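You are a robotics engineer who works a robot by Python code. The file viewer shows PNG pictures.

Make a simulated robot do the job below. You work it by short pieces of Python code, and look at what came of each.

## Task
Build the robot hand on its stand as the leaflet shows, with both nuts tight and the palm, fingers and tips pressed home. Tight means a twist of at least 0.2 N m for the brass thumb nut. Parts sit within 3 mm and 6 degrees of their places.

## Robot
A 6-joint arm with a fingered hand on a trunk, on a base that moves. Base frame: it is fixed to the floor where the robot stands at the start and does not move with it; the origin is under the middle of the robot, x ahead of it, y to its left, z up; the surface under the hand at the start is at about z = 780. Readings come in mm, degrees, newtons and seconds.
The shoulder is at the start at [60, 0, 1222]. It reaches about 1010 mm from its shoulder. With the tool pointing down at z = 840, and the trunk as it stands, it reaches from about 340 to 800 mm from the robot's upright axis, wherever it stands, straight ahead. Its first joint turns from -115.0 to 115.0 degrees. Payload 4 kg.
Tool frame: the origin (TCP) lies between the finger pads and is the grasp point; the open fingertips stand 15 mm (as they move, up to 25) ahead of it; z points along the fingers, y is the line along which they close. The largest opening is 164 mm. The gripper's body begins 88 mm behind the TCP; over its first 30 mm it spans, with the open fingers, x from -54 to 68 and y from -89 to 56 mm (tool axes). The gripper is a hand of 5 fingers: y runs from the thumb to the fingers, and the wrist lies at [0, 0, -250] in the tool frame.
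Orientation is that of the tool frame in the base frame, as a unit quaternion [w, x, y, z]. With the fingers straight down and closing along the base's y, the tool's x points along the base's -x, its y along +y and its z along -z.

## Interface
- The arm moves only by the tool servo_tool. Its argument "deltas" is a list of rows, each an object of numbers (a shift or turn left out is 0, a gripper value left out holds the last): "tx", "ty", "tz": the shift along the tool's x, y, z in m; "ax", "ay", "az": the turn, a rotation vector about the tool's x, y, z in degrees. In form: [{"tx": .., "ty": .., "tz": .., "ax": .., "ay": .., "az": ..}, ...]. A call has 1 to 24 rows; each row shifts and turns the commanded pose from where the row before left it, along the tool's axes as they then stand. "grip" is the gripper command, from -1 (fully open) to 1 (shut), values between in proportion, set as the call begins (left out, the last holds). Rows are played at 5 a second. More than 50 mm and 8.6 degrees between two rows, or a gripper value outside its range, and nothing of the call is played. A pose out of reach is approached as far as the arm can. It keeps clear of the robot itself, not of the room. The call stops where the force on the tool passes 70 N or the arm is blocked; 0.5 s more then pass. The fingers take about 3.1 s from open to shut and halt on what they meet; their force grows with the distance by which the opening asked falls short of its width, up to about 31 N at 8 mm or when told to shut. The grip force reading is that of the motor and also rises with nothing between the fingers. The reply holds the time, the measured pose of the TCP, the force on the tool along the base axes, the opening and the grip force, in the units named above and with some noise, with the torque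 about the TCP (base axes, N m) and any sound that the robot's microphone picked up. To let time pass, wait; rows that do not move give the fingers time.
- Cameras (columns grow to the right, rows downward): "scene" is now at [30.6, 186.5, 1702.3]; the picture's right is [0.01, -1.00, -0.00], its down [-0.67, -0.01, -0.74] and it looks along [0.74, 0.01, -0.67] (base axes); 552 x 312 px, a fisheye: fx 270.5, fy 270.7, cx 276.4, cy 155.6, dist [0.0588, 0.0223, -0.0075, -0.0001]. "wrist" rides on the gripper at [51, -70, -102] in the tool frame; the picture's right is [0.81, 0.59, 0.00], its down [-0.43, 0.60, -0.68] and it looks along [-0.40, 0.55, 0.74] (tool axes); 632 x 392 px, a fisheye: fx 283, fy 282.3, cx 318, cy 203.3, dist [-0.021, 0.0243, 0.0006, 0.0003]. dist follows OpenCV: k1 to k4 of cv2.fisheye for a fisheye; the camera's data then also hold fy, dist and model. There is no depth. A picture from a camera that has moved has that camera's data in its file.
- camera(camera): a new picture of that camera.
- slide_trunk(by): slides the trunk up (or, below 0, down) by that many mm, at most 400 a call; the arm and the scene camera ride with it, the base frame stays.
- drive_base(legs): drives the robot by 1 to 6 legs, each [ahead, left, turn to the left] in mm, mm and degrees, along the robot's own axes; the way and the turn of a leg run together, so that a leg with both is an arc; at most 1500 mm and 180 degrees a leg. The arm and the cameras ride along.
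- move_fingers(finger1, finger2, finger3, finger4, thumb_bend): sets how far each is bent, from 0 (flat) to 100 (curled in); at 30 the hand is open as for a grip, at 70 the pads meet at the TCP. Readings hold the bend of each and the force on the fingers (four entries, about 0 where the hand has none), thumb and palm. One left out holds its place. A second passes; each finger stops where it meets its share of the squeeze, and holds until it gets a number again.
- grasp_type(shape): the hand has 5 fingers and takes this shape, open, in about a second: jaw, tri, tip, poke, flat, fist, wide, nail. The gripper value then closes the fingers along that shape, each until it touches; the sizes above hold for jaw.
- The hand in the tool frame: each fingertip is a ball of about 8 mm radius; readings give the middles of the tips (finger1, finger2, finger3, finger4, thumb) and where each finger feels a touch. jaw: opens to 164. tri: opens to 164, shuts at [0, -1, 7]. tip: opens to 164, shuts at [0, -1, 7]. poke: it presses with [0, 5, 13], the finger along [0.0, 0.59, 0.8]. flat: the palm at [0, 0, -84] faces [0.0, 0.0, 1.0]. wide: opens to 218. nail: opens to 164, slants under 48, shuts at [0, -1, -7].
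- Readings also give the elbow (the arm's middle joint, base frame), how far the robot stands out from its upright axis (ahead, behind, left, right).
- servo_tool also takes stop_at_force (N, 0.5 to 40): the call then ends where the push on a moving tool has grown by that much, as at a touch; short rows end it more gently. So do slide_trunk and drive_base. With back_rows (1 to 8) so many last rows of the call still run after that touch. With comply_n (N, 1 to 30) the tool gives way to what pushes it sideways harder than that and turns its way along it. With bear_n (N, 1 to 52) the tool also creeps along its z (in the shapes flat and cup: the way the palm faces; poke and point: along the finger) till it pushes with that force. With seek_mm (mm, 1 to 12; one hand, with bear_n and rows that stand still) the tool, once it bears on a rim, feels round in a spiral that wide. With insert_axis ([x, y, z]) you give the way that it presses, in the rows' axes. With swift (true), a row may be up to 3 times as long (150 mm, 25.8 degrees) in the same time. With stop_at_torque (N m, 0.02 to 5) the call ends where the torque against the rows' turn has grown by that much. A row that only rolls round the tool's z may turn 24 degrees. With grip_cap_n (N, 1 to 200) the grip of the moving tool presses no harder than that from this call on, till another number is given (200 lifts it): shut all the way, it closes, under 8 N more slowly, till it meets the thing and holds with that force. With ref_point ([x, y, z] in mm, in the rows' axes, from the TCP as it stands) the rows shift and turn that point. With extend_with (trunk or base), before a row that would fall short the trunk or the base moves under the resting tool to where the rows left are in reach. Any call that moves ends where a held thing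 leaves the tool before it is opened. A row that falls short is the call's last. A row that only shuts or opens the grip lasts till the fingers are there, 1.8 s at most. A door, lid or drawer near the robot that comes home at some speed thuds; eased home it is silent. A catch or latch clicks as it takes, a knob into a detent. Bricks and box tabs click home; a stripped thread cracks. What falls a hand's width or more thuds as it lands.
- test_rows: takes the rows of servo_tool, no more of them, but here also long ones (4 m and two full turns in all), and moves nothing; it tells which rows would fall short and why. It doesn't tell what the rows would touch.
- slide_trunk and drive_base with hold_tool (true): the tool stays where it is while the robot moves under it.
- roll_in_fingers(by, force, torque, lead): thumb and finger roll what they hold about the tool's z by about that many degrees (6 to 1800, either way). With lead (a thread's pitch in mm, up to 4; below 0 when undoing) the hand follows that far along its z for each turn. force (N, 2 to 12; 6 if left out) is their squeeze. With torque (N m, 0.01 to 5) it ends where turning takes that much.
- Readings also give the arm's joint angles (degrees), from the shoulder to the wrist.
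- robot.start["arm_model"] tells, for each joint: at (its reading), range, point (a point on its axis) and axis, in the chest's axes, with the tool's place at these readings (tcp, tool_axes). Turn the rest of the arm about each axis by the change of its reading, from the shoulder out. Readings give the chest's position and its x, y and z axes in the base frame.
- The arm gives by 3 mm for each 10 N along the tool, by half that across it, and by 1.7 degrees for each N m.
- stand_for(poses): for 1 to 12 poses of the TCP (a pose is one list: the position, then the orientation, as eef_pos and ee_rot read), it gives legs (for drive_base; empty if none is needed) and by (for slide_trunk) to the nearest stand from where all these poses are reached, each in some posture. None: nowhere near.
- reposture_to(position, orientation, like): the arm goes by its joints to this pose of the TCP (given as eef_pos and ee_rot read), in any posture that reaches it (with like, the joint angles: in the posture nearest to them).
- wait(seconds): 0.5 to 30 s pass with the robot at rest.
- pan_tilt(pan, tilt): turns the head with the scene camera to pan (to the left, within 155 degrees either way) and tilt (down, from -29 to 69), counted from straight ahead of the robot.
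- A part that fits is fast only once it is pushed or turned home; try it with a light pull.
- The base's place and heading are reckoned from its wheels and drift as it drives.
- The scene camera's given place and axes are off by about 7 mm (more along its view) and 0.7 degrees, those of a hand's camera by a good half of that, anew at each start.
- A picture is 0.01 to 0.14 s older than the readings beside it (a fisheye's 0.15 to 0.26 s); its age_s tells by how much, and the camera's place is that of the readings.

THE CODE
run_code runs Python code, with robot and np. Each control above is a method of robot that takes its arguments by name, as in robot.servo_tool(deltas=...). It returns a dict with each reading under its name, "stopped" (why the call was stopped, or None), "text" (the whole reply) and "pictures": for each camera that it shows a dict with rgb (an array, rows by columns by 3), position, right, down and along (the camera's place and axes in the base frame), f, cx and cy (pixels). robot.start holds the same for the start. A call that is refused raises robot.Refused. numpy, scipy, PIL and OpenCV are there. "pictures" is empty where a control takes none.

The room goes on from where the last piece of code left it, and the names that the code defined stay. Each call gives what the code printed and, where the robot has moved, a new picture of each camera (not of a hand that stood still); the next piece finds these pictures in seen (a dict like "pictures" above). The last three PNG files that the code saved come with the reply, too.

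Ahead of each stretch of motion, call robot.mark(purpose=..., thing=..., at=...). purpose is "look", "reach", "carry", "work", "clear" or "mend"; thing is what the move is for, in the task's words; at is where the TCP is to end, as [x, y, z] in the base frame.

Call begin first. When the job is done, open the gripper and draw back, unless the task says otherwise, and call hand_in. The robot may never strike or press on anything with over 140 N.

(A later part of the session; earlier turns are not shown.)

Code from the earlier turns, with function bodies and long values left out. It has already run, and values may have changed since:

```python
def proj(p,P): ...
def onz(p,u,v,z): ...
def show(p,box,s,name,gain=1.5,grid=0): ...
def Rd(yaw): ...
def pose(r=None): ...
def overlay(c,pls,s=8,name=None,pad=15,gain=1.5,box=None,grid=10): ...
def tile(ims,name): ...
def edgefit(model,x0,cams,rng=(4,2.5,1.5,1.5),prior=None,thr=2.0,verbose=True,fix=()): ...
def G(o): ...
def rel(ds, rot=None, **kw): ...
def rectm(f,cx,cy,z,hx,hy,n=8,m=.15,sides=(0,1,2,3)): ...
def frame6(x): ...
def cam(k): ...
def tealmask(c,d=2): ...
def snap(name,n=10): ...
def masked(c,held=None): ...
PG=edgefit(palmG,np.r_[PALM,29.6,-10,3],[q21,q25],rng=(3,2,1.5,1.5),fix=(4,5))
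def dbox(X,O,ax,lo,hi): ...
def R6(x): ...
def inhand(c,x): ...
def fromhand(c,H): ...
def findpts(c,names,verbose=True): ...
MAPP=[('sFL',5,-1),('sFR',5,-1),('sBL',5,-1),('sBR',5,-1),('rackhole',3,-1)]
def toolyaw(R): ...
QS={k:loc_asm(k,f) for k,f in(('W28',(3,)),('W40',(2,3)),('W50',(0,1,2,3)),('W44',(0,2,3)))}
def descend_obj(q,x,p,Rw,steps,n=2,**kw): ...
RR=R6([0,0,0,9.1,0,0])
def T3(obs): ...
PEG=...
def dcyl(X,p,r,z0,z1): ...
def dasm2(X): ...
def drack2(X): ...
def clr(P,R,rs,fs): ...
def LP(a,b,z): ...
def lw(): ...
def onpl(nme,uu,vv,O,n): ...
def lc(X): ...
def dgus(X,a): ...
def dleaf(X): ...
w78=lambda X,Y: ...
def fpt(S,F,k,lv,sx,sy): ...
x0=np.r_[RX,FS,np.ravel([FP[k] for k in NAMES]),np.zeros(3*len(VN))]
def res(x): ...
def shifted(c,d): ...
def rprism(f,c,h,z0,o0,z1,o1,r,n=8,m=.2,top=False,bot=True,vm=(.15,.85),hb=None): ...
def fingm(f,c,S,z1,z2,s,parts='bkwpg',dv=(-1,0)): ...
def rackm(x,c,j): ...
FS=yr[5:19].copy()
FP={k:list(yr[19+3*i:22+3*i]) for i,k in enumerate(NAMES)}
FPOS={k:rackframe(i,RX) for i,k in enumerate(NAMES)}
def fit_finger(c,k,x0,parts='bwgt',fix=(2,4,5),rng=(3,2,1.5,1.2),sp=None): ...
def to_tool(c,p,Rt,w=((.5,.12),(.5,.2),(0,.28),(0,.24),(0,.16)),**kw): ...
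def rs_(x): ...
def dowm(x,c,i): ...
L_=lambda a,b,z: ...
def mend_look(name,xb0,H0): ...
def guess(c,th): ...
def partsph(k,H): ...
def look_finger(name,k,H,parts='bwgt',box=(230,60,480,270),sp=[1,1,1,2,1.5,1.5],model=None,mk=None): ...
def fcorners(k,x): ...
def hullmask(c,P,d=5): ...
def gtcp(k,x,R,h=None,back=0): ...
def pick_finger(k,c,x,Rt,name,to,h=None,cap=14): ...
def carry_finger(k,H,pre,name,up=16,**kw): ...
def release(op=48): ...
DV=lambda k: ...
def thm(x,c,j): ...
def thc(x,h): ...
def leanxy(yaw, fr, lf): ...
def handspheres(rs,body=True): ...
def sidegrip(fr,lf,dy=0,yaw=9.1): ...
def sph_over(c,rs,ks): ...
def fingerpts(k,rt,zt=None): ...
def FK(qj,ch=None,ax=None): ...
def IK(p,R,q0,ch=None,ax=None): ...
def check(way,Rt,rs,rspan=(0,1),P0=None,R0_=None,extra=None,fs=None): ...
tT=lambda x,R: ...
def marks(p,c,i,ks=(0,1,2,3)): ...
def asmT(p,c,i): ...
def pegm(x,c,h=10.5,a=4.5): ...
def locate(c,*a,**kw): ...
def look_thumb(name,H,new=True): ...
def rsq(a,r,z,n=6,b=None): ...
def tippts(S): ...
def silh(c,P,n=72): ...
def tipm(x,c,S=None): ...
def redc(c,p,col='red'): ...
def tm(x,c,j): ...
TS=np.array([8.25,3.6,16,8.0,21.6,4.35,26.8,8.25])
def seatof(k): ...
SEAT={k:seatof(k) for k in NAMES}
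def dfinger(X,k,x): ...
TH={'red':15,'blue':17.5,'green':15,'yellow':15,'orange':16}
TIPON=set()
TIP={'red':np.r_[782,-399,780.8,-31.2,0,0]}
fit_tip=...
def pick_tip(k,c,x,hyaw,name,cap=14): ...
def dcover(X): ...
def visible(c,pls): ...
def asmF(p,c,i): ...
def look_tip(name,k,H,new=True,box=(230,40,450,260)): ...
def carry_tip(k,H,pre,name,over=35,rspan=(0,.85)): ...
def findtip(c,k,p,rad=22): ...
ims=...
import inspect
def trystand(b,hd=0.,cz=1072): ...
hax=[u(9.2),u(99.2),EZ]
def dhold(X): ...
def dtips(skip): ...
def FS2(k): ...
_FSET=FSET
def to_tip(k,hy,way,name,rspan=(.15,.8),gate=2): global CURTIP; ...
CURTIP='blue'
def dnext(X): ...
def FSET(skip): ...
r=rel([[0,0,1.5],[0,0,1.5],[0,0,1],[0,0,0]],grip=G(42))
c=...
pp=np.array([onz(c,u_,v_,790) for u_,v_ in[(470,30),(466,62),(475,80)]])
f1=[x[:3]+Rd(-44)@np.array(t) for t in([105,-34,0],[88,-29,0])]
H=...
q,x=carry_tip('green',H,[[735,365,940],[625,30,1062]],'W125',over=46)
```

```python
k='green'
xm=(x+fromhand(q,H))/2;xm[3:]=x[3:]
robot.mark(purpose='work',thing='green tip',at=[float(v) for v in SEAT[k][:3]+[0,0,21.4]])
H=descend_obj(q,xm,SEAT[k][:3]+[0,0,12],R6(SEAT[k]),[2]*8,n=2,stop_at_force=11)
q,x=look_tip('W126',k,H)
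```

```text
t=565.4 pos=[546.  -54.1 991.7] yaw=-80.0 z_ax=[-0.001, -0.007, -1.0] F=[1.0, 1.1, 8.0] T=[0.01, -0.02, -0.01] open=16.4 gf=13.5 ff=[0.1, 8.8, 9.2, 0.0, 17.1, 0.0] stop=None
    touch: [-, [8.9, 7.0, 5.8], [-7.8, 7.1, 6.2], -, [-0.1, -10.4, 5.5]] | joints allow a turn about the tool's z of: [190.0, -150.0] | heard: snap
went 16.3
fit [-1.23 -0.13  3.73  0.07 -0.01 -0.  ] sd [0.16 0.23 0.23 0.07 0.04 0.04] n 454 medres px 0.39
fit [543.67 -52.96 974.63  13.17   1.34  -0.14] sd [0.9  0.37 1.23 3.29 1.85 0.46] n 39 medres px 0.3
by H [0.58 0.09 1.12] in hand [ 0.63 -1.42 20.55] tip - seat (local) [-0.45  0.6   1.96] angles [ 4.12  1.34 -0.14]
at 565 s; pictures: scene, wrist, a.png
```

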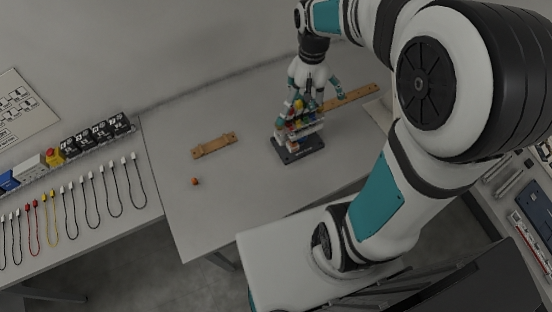

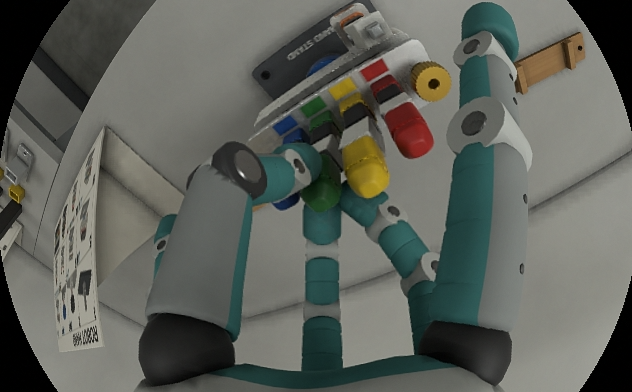

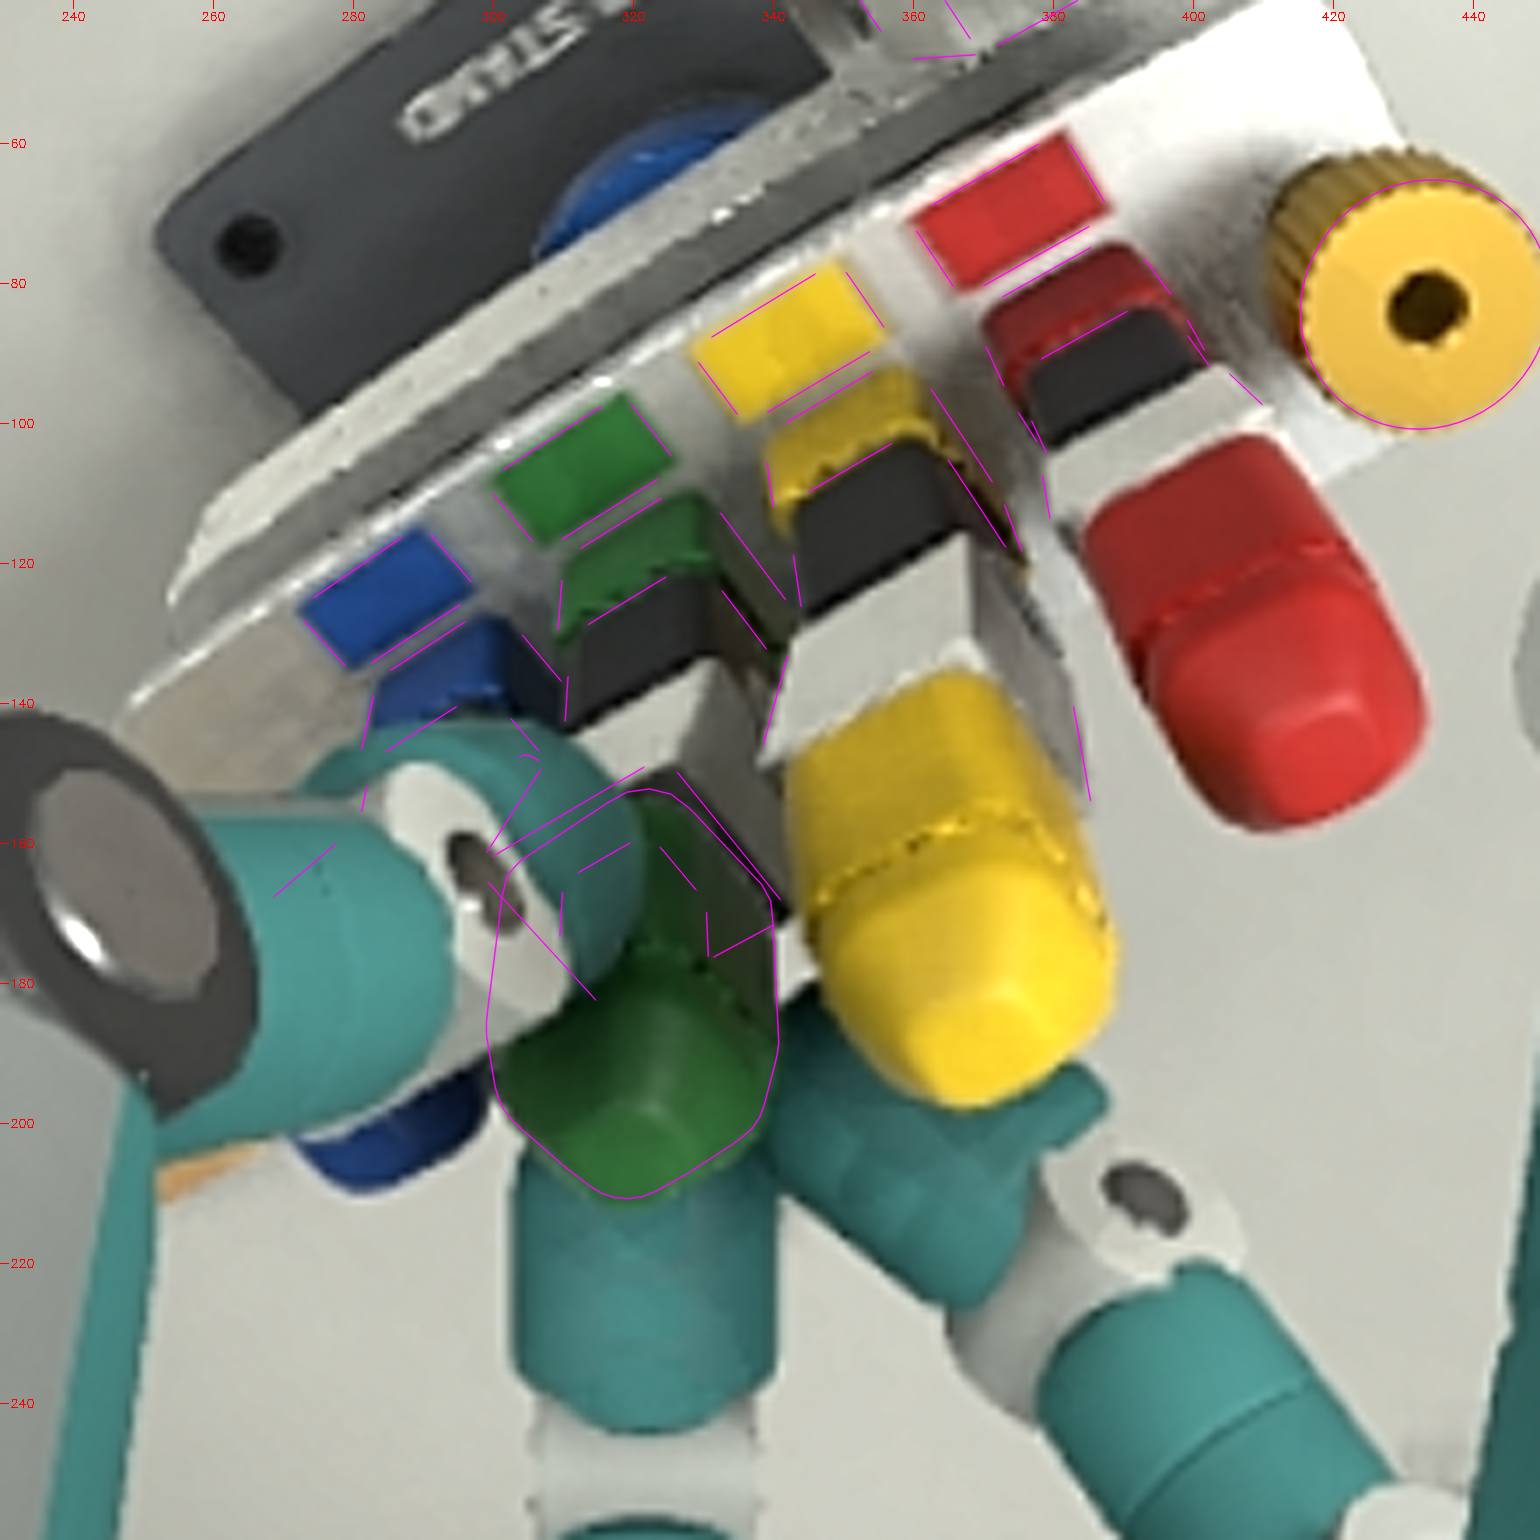

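```python
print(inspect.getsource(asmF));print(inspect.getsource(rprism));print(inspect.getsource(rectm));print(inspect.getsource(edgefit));print(FP,DV('orange'),PEG['orange'],SEAT['orange'])
TIPON.add('green')
QS={}
for n,kk in(('W111','red'),('W117','yellow'),('W118','yellow'),('W126','green')):
    c_=cam(n);cm=masked(c_,frame6(fromhand(c_,H))(tippts(TS)))
    QS[n]=locate(cm,findpts(cm,[MAPP[0],MAPP[1]],verbose=False),asmF,PG,rng=(5,3,2,1.5,1.2),sp=1.8);QS[n]['mask']=tealmask(QS[n])
def thtop(x,c,i=0):
    f=frame6([x[0],x[1],x[2],x[3],0,0])
    return rectm(f,0,0,0,x[4],x[4],n=6,m=.15)+rectm(f,0,0,x[6],x[5],x[5],n=5,m=.2)
x0=np.array([*SEAT['orange'][:3],9.1,8.8,3.3,9.5])
ims=[]
for n,q_ in QS.items():
    uv=proj(q_,SEAT['orange'][None,:3])[0];b=(int(uv[0]-28),max(0,int(uv[1]-28)),int(uv[0]+28),int(uv[1]+32))
    ims.append(overlay(q_,thtop(x0,q_),8,None,box=b,gain=1.3))
tile(ims,'a.png')
```

```text
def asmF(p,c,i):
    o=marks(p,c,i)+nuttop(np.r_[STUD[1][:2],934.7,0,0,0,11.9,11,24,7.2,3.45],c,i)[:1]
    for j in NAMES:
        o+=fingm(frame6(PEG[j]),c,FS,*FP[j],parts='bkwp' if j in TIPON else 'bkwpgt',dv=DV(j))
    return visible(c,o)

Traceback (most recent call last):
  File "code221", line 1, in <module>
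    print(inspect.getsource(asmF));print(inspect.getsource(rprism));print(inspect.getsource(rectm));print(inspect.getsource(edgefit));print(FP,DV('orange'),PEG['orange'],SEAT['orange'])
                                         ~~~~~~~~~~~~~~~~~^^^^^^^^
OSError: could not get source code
at 565 s; pictures: none, as the robot has not moved
```

```python
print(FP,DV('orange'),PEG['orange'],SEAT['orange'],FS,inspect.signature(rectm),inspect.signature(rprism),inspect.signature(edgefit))
TIPON.add('green')
QS={}
for n,kk in(('W111','red'),('W117','yellow'),('W118','yellow'),('W126','green')):
    c_=cam(n);cm=masked(c_,frame6(fromhand(c_,H))(tippts(TS)))
    QS[n]=locate(cm,findpts(cm,[MAPP[0],MAPP[1]],verbose=False),asmF,PG,rng=(5,3,2,1.5,1.2),sp=1.8);QS[n]['mask']=tealmask(QS[n])
def thtop(x,c,i=0):
    f=frame6([x[0],x[1],x[2],x[3],0,0])
    return rectm(f,0,0,0,x[4],x[4],n=6,m=.15)+rectm(f,0,0,x[6],x[5],x[5],n=5,m=.2)
x0=np.array([*SEAT['orange'][:3],9.1,FS[5],FS[9]-.7,FS[10]])
ims=[]
for n,q_ in QS.items():
    uv=proj(q_,SEAT['orange'][None,:3])[0];b=(int(uv[0]-28),max(0,int(uv[1]-28)),int(uv[0]+28),int(uv[1]+32))
    ims.append(overlay(q_,thtop(x0,q_),8,None,box=b,gain=1.3))
tile(ims,'a.png')
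```

```text
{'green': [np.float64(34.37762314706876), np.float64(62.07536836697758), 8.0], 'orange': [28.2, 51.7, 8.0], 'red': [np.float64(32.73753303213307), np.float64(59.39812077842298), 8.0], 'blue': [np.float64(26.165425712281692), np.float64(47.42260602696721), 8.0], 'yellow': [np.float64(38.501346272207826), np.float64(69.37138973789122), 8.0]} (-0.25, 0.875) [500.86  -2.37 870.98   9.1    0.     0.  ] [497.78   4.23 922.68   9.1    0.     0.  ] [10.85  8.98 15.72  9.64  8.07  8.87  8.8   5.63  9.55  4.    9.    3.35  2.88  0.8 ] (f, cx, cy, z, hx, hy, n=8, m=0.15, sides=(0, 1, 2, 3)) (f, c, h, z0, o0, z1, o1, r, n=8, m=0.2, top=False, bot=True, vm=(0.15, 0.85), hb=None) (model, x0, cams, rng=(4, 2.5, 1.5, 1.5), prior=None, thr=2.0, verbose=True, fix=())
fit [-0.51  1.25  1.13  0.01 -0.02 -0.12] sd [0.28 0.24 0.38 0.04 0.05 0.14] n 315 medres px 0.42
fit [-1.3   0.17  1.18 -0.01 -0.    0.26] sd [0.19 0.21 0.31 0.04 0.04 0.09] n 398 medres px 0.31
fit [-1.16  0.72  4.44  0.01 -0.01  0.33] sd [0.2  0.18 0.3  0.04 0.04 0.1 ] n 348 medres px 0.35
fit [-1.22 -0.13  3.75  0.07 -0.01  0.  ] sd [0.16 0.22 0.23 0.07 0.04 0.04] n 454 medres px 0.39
at 565 s; pictures: a.png
```

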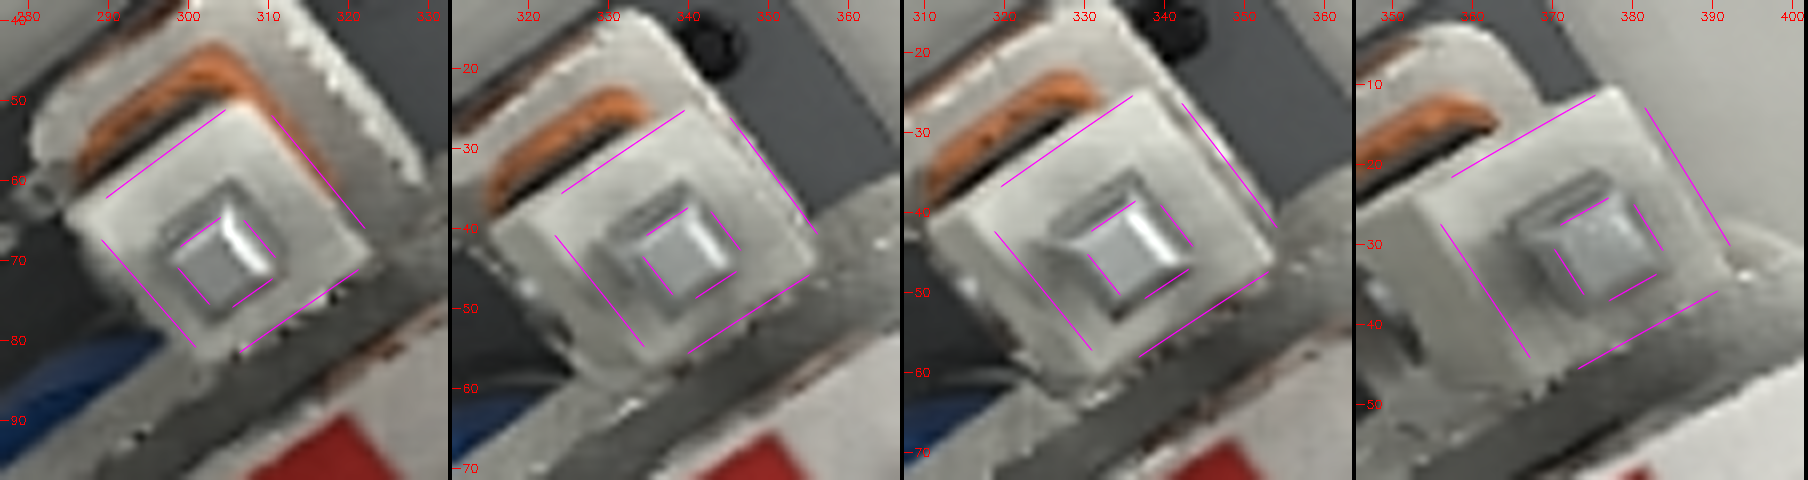

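```python
def thtop2(x,c,i=0):
    f=frame6([x[0],x[1],x[2],x[3],0,0])
    return rectm(f,0,0,0,x[4],x[4],n=8,m=.15)
xs=[]
for n,q_ in QS.items():
    y=edgefit(thtop2,np.r_[SEAT['orange'][:3]+L_(0,-.7,0),9.1,8.85],[q_],rng=(2,1.5,1.2),fix=(2,3,4));print(n,RR.T@(y[:3]-SEAT['orange'][:3]));xs.append(y)
y=edgefit(thtop2,np.mean(xs,0),list(QS.values()),rng=(2,1.5,1.2),fix=());print(RR.T@(y[:3]-SEAT['orange'][:3]))
ims=[]
for n,q_ in QS.items():
    uv=proj(q_,SEAT['orange'][None,:3])[0];b=(int(uv[0]-28),max(0,int(uv[1]-28)),int(uv[0]+28),int(uv[1]+32))
    ims.append(overlay(q_,thtop(np.r_[y,3.,9.5],q_),8,None,box=b,gain=1.3))
tile(ims,'a.png')
```

```text
fit [497.     3.22 922.68   9.1    8.85] sd [0.21 0.21] n 30 medres px 0.43
W111 [-0.93 -0.88  0.  ]
fit [497.05   4.33 922.68   9.1    8.85] sd [0.2  0.15] n 30 medres px 0.35
W117 [-0.7   0.22  0.  ]
fit [497.32   2.89 922.68   9.1    8.85] sd [0.18 0.18] n 33 medres px 0.34
W118 [-0.67 -1.25  0.  ]
fit [497.89   3.39 922.68   9.1    8.85] sd [0.21 0.13] n 27 medres px 0.23
W126 [-0.02 -0.84  0.  ]
fit [497.02   3.65 924.6    6.23   9.27] sd [0.19 0.11 0.84 0.85 0.08] n 118 medres px 0.39
[-0.84 -0.44  1.92]
at 565 s; pictures: a.png
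```

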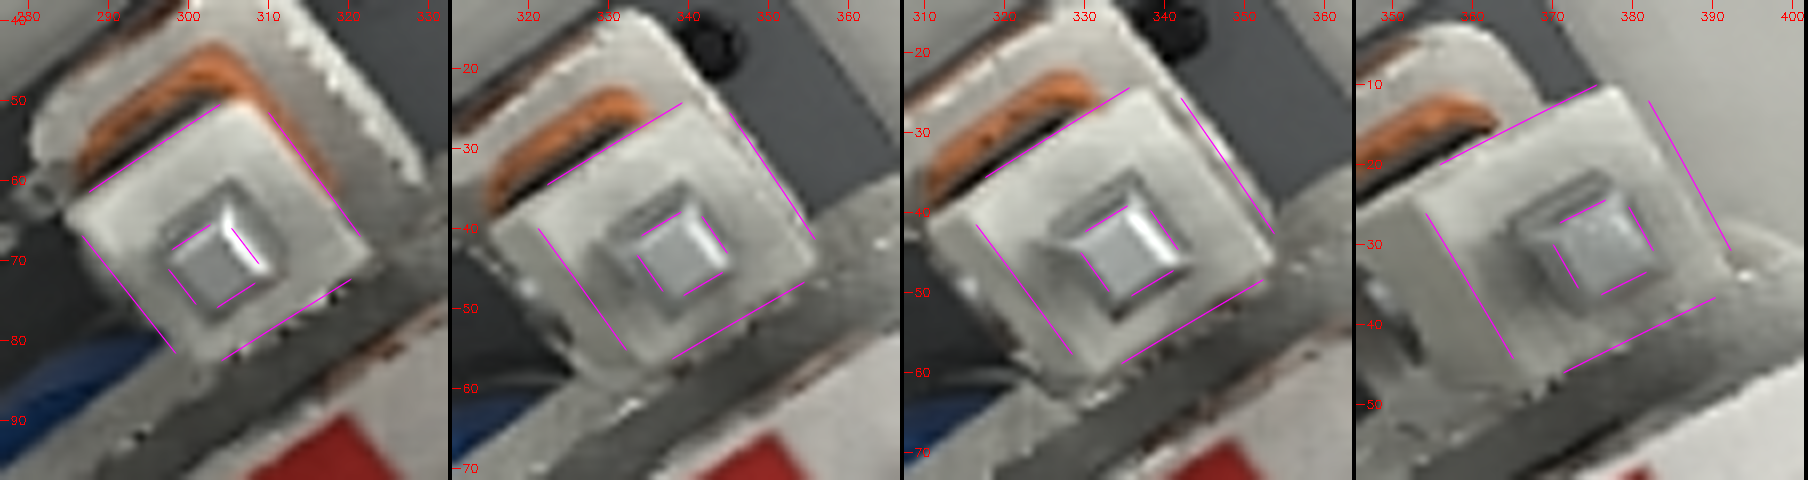

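```python
dl=L_(-.4,-.7,0)
SEAT['orange'][:3]+=dl;PEG['orange'][:3]+=dl;FPOS['orange']=np.array(PEG['orange'])
robot.mark(purpose='clear',thing='green tip',at=[546,-54,1050])
r=rel([[0,0,1.5],[0,0,1.5],[0,0,1],[0,0,0]],grip=G(42));print(r['fingertips'],r['opening'])
if r['opening']>28:
    P=pose()[0]
    c,x=to_tip('orange',-87,[P+[0,0,70],[535,130,1035],TIP['orange'][:3]+[0,-15,135]],'W127',rspan=(.3,.8))
```

```text
t=566.6 pos=[546.  -54.3 992.2] yaw=-80.0 z_ax=[-0.004, -0.005, -1.0] F=[0.4, -1.1, -0.4] T=[-0.02, 0.03, 0.0] open=41.5 gf=0.1 ff=[0.0, 0.1, 0.1, 0.0, 0.0, 0.1] stop=None
    joints allow a turn about the tool's z of: [190.0, -150.0]
[[103.1, -34.4, -1.9], [17.5, 23.5, 5.4], [-16.4, 22.7, 6.2], [-103.0, -33.0, -2.8], [0.7, -27.7, 6.3]] 41.5
{'leaf': (169.5, 0.0), 'rack': (217.2, 0.0), 'asm': (56.3, 0.0), 'fing': (7.7, 0.0), 'table': (37.3, 0.98), 'wall': (341.3, 0.98), 'hold': (58.6, 0.98), 'tips': (7.2, 0.0), 'nxt': (188.8, 0.98)} every row is in reach
{'leaf': (555.1, 0.75), 'rack': (369.5, 0.75), 'asm': (180.8, 0.75), 'fing': (208.7, 0.0), 'table': (7.7, 0.75), 'wall': (341.3, 0.0), 'hold': (51.6, 0.75), 'tips': (242.7, 0.0), 'nxt': (184.1, 0.75)} every row is in reach
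t=570.3 pos=[515.4 307.8 832.4] yaw=-87.4 z_ax=[0.0, -0.006, -1.0] F=[0.1, 0.4, 0.2] T=[0.01, 0.01, -0.04] open=42.6 gf=0.0 ff=[0.0, 0.0, 0.0, 0.0, 0.1, 0.0] stop=None
    mean force: [0.17, 0.22, -0.08] | joints allow a turn about the tool's z of: [130.0, -210.0]
fit [512.72 309.98 780.8    3.87   0.     0.  ] sd [0.13 0.12 2.48] n 67 medres px 0.41
at 570 s; pictures: scene, wrist, a.png
```

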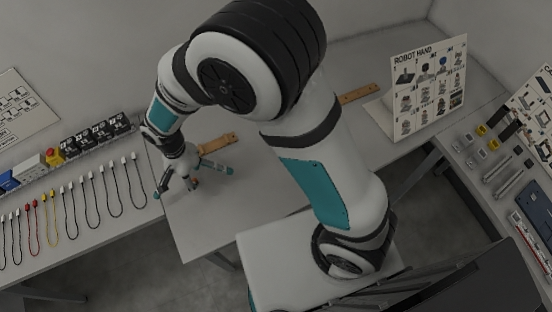

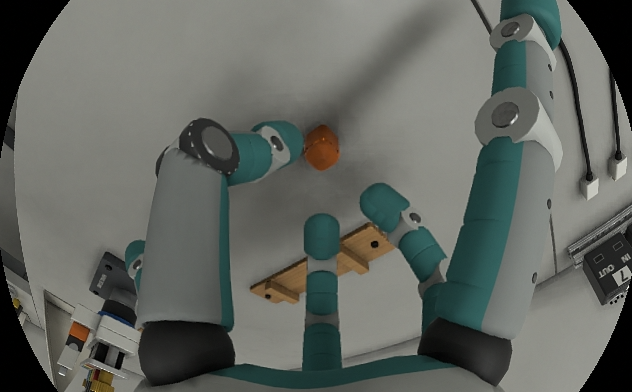

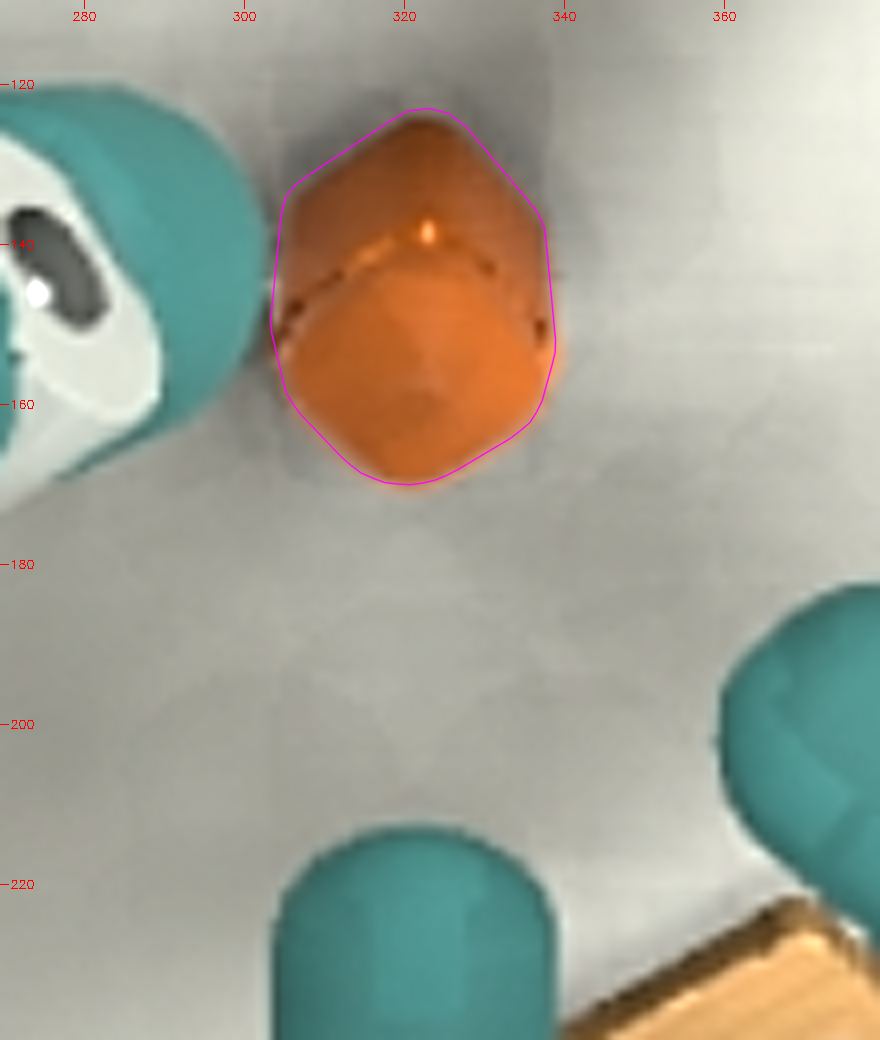

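```python
TH['orange']=15.5
H=pick_tip('orange',c,x,-86,'W128');print(H)
```

```text
t=571.7 pos=[514.3 311.3 802.8] yaw=-86.3 z_ax=[0.001, 0.001, -1.0] F=[-0.3, -0.4, 0.3] T=[0.0, -0.01, 0.04] open=42.6 gf=0.1 ff=[0.0, 0.1, 0.0, 0.0, 0.0, 0.1] stop=None
    joints allow a turn about the tool's z of: [130.0, -210.0]
fit [513.57 310.27 779.24   4.41   0.     0.  ] sd [0.38 0.21 0.5  1.43] n 80 medres px 0.16
left to go [-0.21 -0.87 -1.43] 0.712964595543724
t=573.3 pos=[512.5 309.2 801.4] yaw=-86.3 z_ax=[0.001, 0.001, -1.0] F=[-0.1, 0.3, -0.1] T=[0.03, -0.02, -0.02] open=15.2 gf=13.8 ff=[0.0, 3.4, 6.3, 0.0, 9.1, 0.1] stop=None
    mean force: [0.0, -0.06, 0.29] | touch: [-, [7.5, 6.7, 6.2], [-5.7, 8.6, 6.8], -, [0.2, -9.4, 5.2]] | joints allow a turn about the tool's z of: [130.0, -210.0]
t=574.6 pos=[513.1 310.  832.6] yaw=-86.3 z_ax=[0.001, 0.001, -1.0] F=[0.5, -0.5, 0.5] T=[-0.02, 0.0, -0.02] open=15.0 gf=14.0 ff=[0.0, 5.1, 9.0, 0.1, 14.3, 0.1] stop=None
    touch: [-, [7.2, 6.8, 6.0], [-5.1, 8.4, 6.3], -, [0.0, -9.2, 5.9]] | joints allow a turn about the tool's z of: [130.0, -210.0]
[[97.0, -32.1, 2.2], [7.8, 12.0, 5.0], [-8.6, 13.1, 6.8], [-89.8, -28.8, 4.8], [-0.4, -14.2, 5.6]]
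fit [513.09 313.75 811.82   6.42   3.55   0.04] sd [0.73 0.35 1.33 2.32 1.39 0.95] n 43 medres px 0.2
in hand [-0.04 -0.42 22.  ] [ 3.27 -0.33 20.9 ]
(array([ 3.27, -0.33, 20.9 ]), array([[ 0.05,  1.  , -0.06],
       [ 1.  , -0.05,  0.  ],
       [ 0.  , -0.06, -1.  ]]))
at 575 s; pictures: scene, wrist, a.png
```

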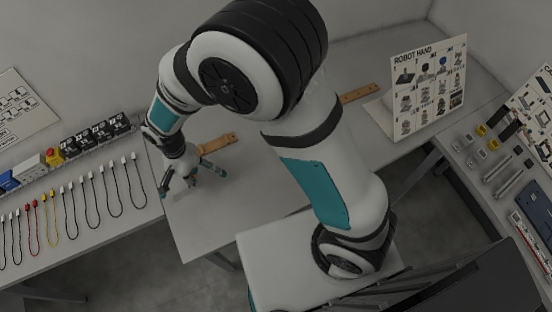

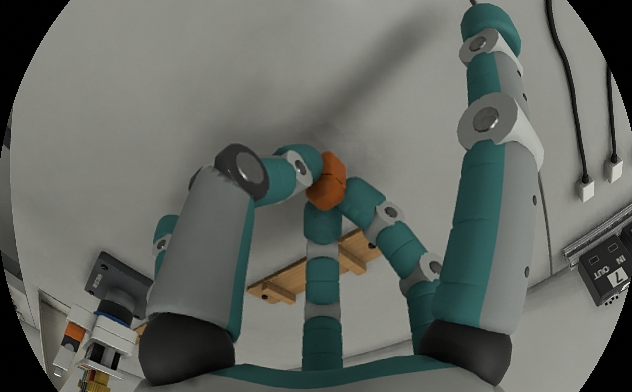

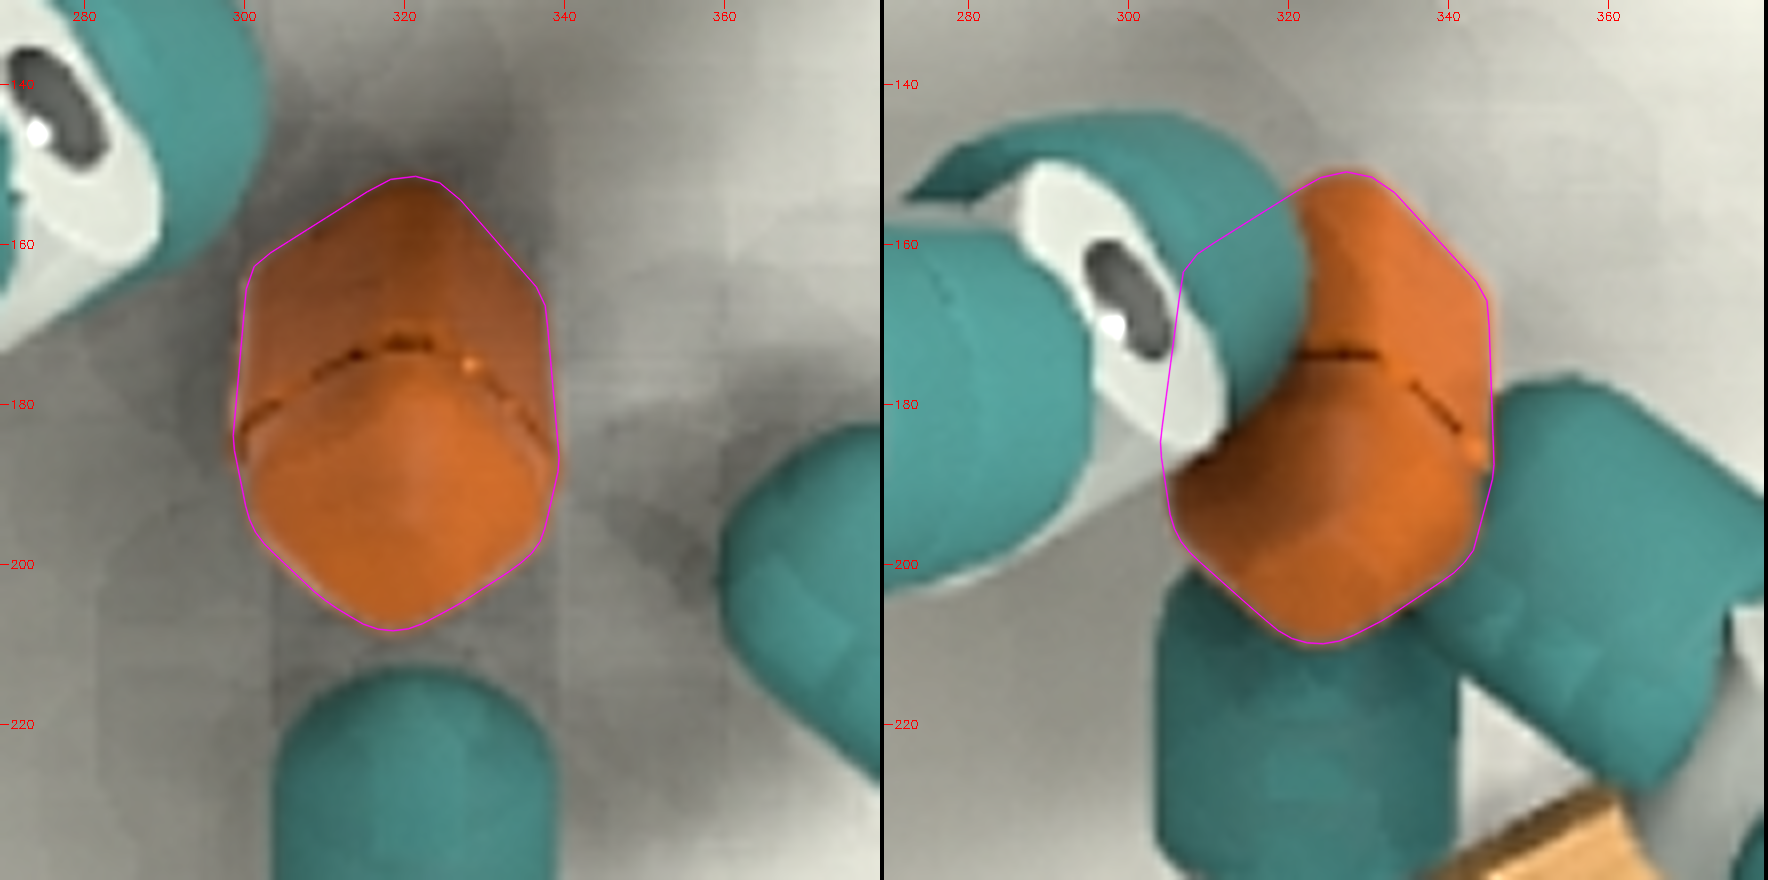

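```python
c=cam('W128b');c['mask']=tealmask(c)
x0=fromhand(c,H);x0[2]-=.6
for sp in([3,3,.4,4,5,5],[3,3,.4,4,5,1],[3,3,.4,2,2,1]):
    x1=x0.copy();x1[4]=2;x1[5]=0;x1[3]=toolyaw(c['tool'][1])+90
    x=fit_tip(c,x1,fix=(),rng=(3,2,1.5,1.2),sp=sp);print(inhand(c,x)[0])
overlay(c,tipm(x,c),12,'a.png',box=(290,135,365,225),grid=20,gain=1.8);None
```

```text
fit [513.43 313.61 811.24   7.35   3.22  -0.36] sd [0.34 0.18 0.27 2.47 1.34 2.18] n 37 medres px 0.11
[ 3.11 -0.01 21.48]
fit [513.39 313.61 811.25   7.32   3.44   0.01] sd [0.24 0.17 0.28 2.14 0.94 0.65] n 37 medres px 0.09
[ 3.11 -0.04 21.47]
fit [513.37 313.6  811.27   6.58   3.3   -0.  ] sd [0.24 0.18 0.29 2.27 0.93 0.65] n 37 medres px 0.12
[ 3.1  -0.07 21.45]
at 575 s; pictures: a.png
```

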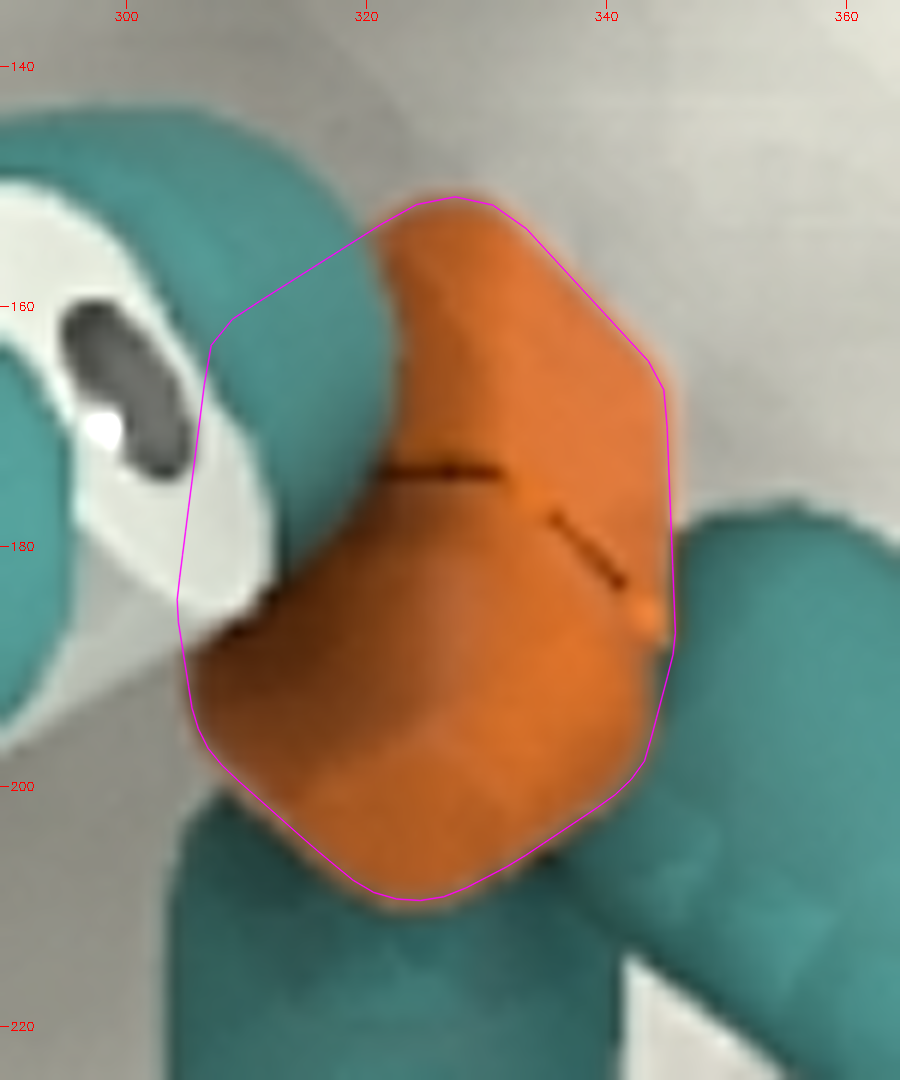

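```python
H=inhand(c,x)
q,x=carry_tip('orange',H,[[512,285,915],[492,140,982]],'W129',over=17,rspan=(.08,.68))
```

```text
{'leaf': (273.8, 0.99), 'rack': (203.2, 0.99), 'asm': (19.2, 0.99), 'fing': (4.0, 0.99), 'table': (34.4, 0.0), 'wall': (342.4, 0.0), 'hold': (69.2, 0.0), 'tips': (12.3, 0.99), 'nxt': (195.3, 0.0)} every row is in reach
t=577.9 pos=[495.3 143.6 976.3] yaw=-5.6 z_ax=[0.046, 0.006, -0.999] F=[0.5, -0.2, -0.4] T=[0.01, -0.01, -0.03] open=14.5 gf=13.7 ff=[0.0, 11.8, 7.5, 0.1, 7.4, 0.1] stop=None
    touch: [-, [9.4, 9.7, 6.2], [-1.1, 6.9, 5.1], -, [2.0, -5.1, 4.7]] | joints allow a turn about the tool's z of: [230.0, -110.0]
t=581.0 pos=[501.3   1.9 958.7] yaw=6.5 z_ax=[0.047, 0.011, -0.999] F=[-0.2, 0.0, -0.3] T=[0.04, 0.01, 0.0] open=15.1 gf=13.8 ff=[0.0, 10.7, 1.1, 0.0, 11.2, 0.1] stop=None
    mean force: [0.29, -0.04, -0.09] | touch: [-, [8.5, 9.6, 7.5], [-0.4, 5.9, 4.2], -, [2.0, -7.6, 4.7]] | joints allow a turn about the tool's z of: [270.0, -70.0]
[[97.0, -32.1, 2.2], [8.2, 12.6, 4.5], [-4.7, 8.2, 4.1], [-88.9, -29.1, 5.1], [-0.3, -11.6, 5.8]] [0.3, -10.8, 0.0, 138.6, 0.9, 49.4, -96.9]
fit [-0.98  0.06  2.06 -0.08 -0.03  0.25] sd [0.25 0.36 0.24 0.11 0.08 0.1 ] n 376 medres px 0.36
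fit [497.9    1.06 938.24  99.65   0.39  -0.02] sd [0.3  0.35 0.4  1.33 0.46 0.46] n 28 medres px 0.21
by H [ 0.37 -1.71 15.62] in hand [ 3.43 -0.82 21.48] tip - seat (local) [ 0.02 -2.45 15.56] angles [ 0.55  0.39 -0.02]
at 581 s; pictures: scene, wrist, a.png
```

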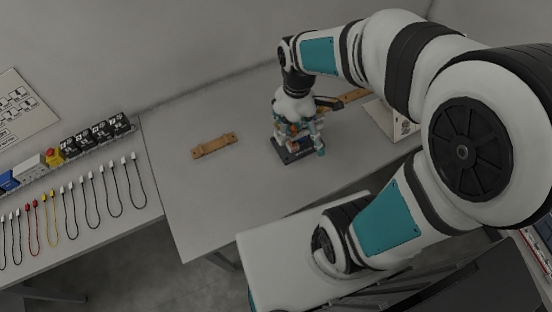

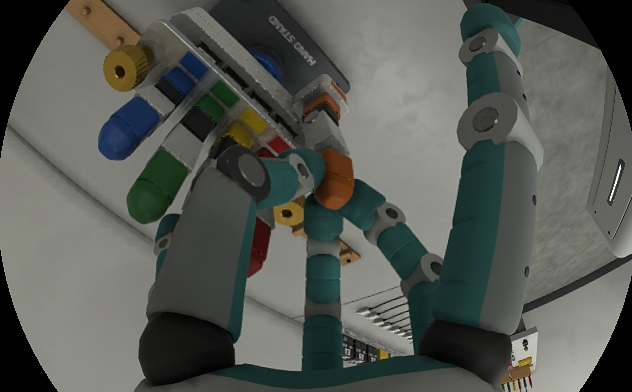

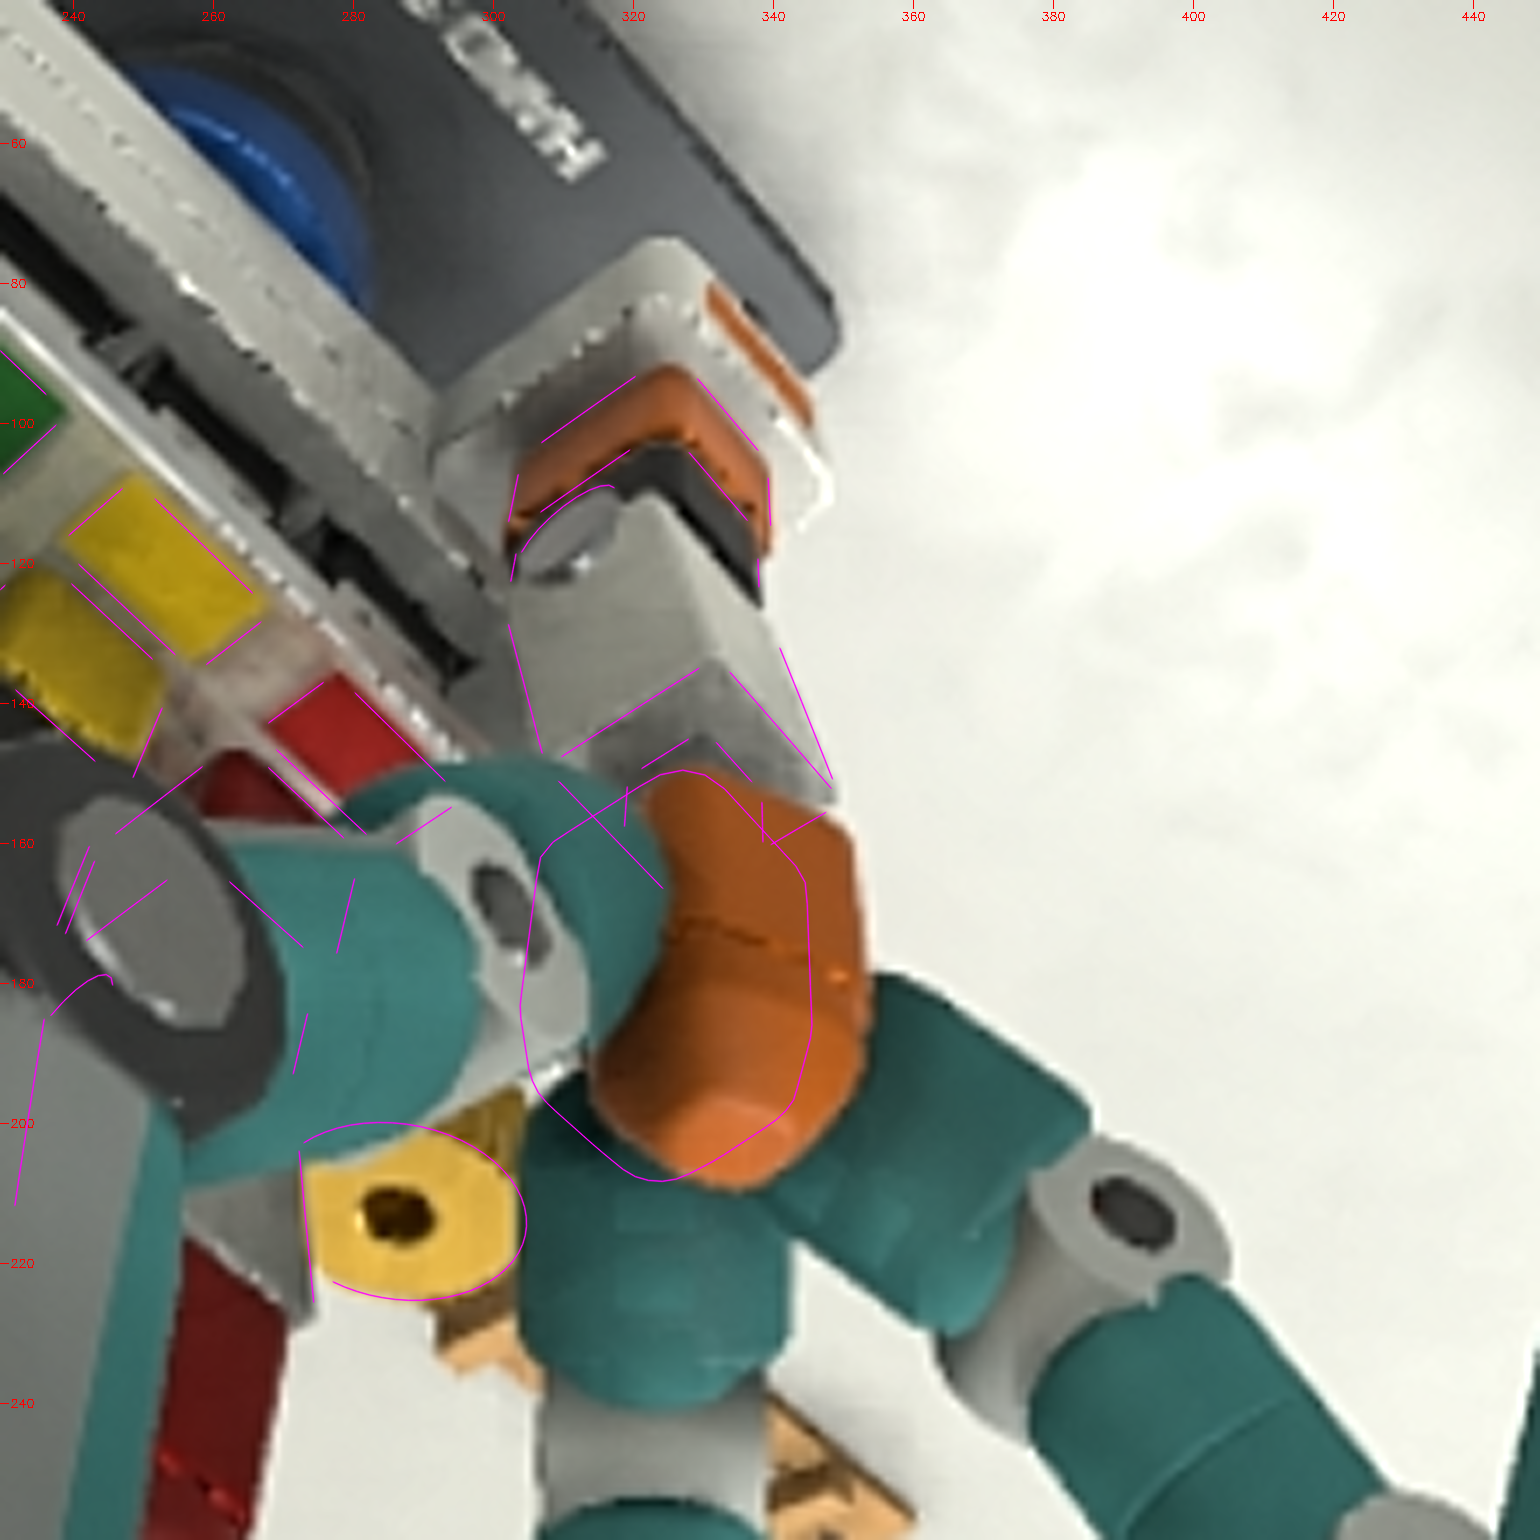

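```python
c=snap('W130');c['mask']=tealmask(c)
Hg=(np.array([6,1.,21.3]),H[1])
cm=masked(c,frame6(fromhand(c,Hg))(tippts(TS)))
q=locate(cm,findpts(cm,[MAPP[0],MAPP[1]],verbose=False),asmF,PG,rng=(5,3,2,1.5,1.2),sp=1.8);q['mask']=tealmask(q)
res_=[]
for dy in(-35,-25,-15,15,25,35):
    x1=fromhand(q,Hg);x1[3]+=dy
    xx=fit_tip(q,x1,fix=(),rng=(4,3,2,1.5,1.2),sp=[3,3,.5,12,4,4]);res_.append(xx);print(dy,inhand(q,xx)[0])
tile([overlay(q,tipm(xx,q),5,None,box=(300,135,362,225),grid=20,gain=1.8) for xx in res_],'a.png')
show(q,(295,130,370,225),12,'b.png',1.9,10);print(robot.camera(camera='wrist')['text'][:200])
```

```text
fit [-0.96  0.09  2.1  -0.08 -0.02  0.24] sd [0.22 0.37 0.23 0.11 0.07 0.1 ] n 371 medres px 0.37
fit [494.18   1.87 938.46 123.13   3.56   3.68] sd [0.2  0.36 0.46 2.62 1.23 1.24] n 51 medres px 0.2
-35 [ 7.02  0.41 21.11]
fit [494.12   1.82 938.51 122.48   3.58   3.03] sd [0.28 0.73 0.57 3.83 4.27 3.74] n 38 medres px 0.24
-25 [ 7.08  0.37 21.06]
fit [494.14   2.07 938.44 123.5    2.09   1.39] sd [0.27 0.59 0.43 3.84 3.13 3.21] n 37 medres px 0.19
-15 [ 7.04  0.62 21.13]
fit [494.09   1.62 938.46 121.11   5.12   4.33] sd [0.25 0.4  0.46 2.7  2.44 1.57] n 38 medres px 0.2
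15 [ 7.14  0.17 21.11]
fit [494.18   1.95 938.45 123.68   3.16   3.33] sd [0.19 0.33 0.45 2.35 1.05 1.07] n 56 medres px 0.17
25 [ 7.01  0.49 21.12]
fit [494.21   1.96 938.44 123.49   2.91   3.43] sd [0.2  0.33 0.42 2.43 1.32 1.05] n 53 medres px 0.18
35 [ 6.98  0.49 21.14]
taken
at 581 s; pictures: a.png, b.png
```

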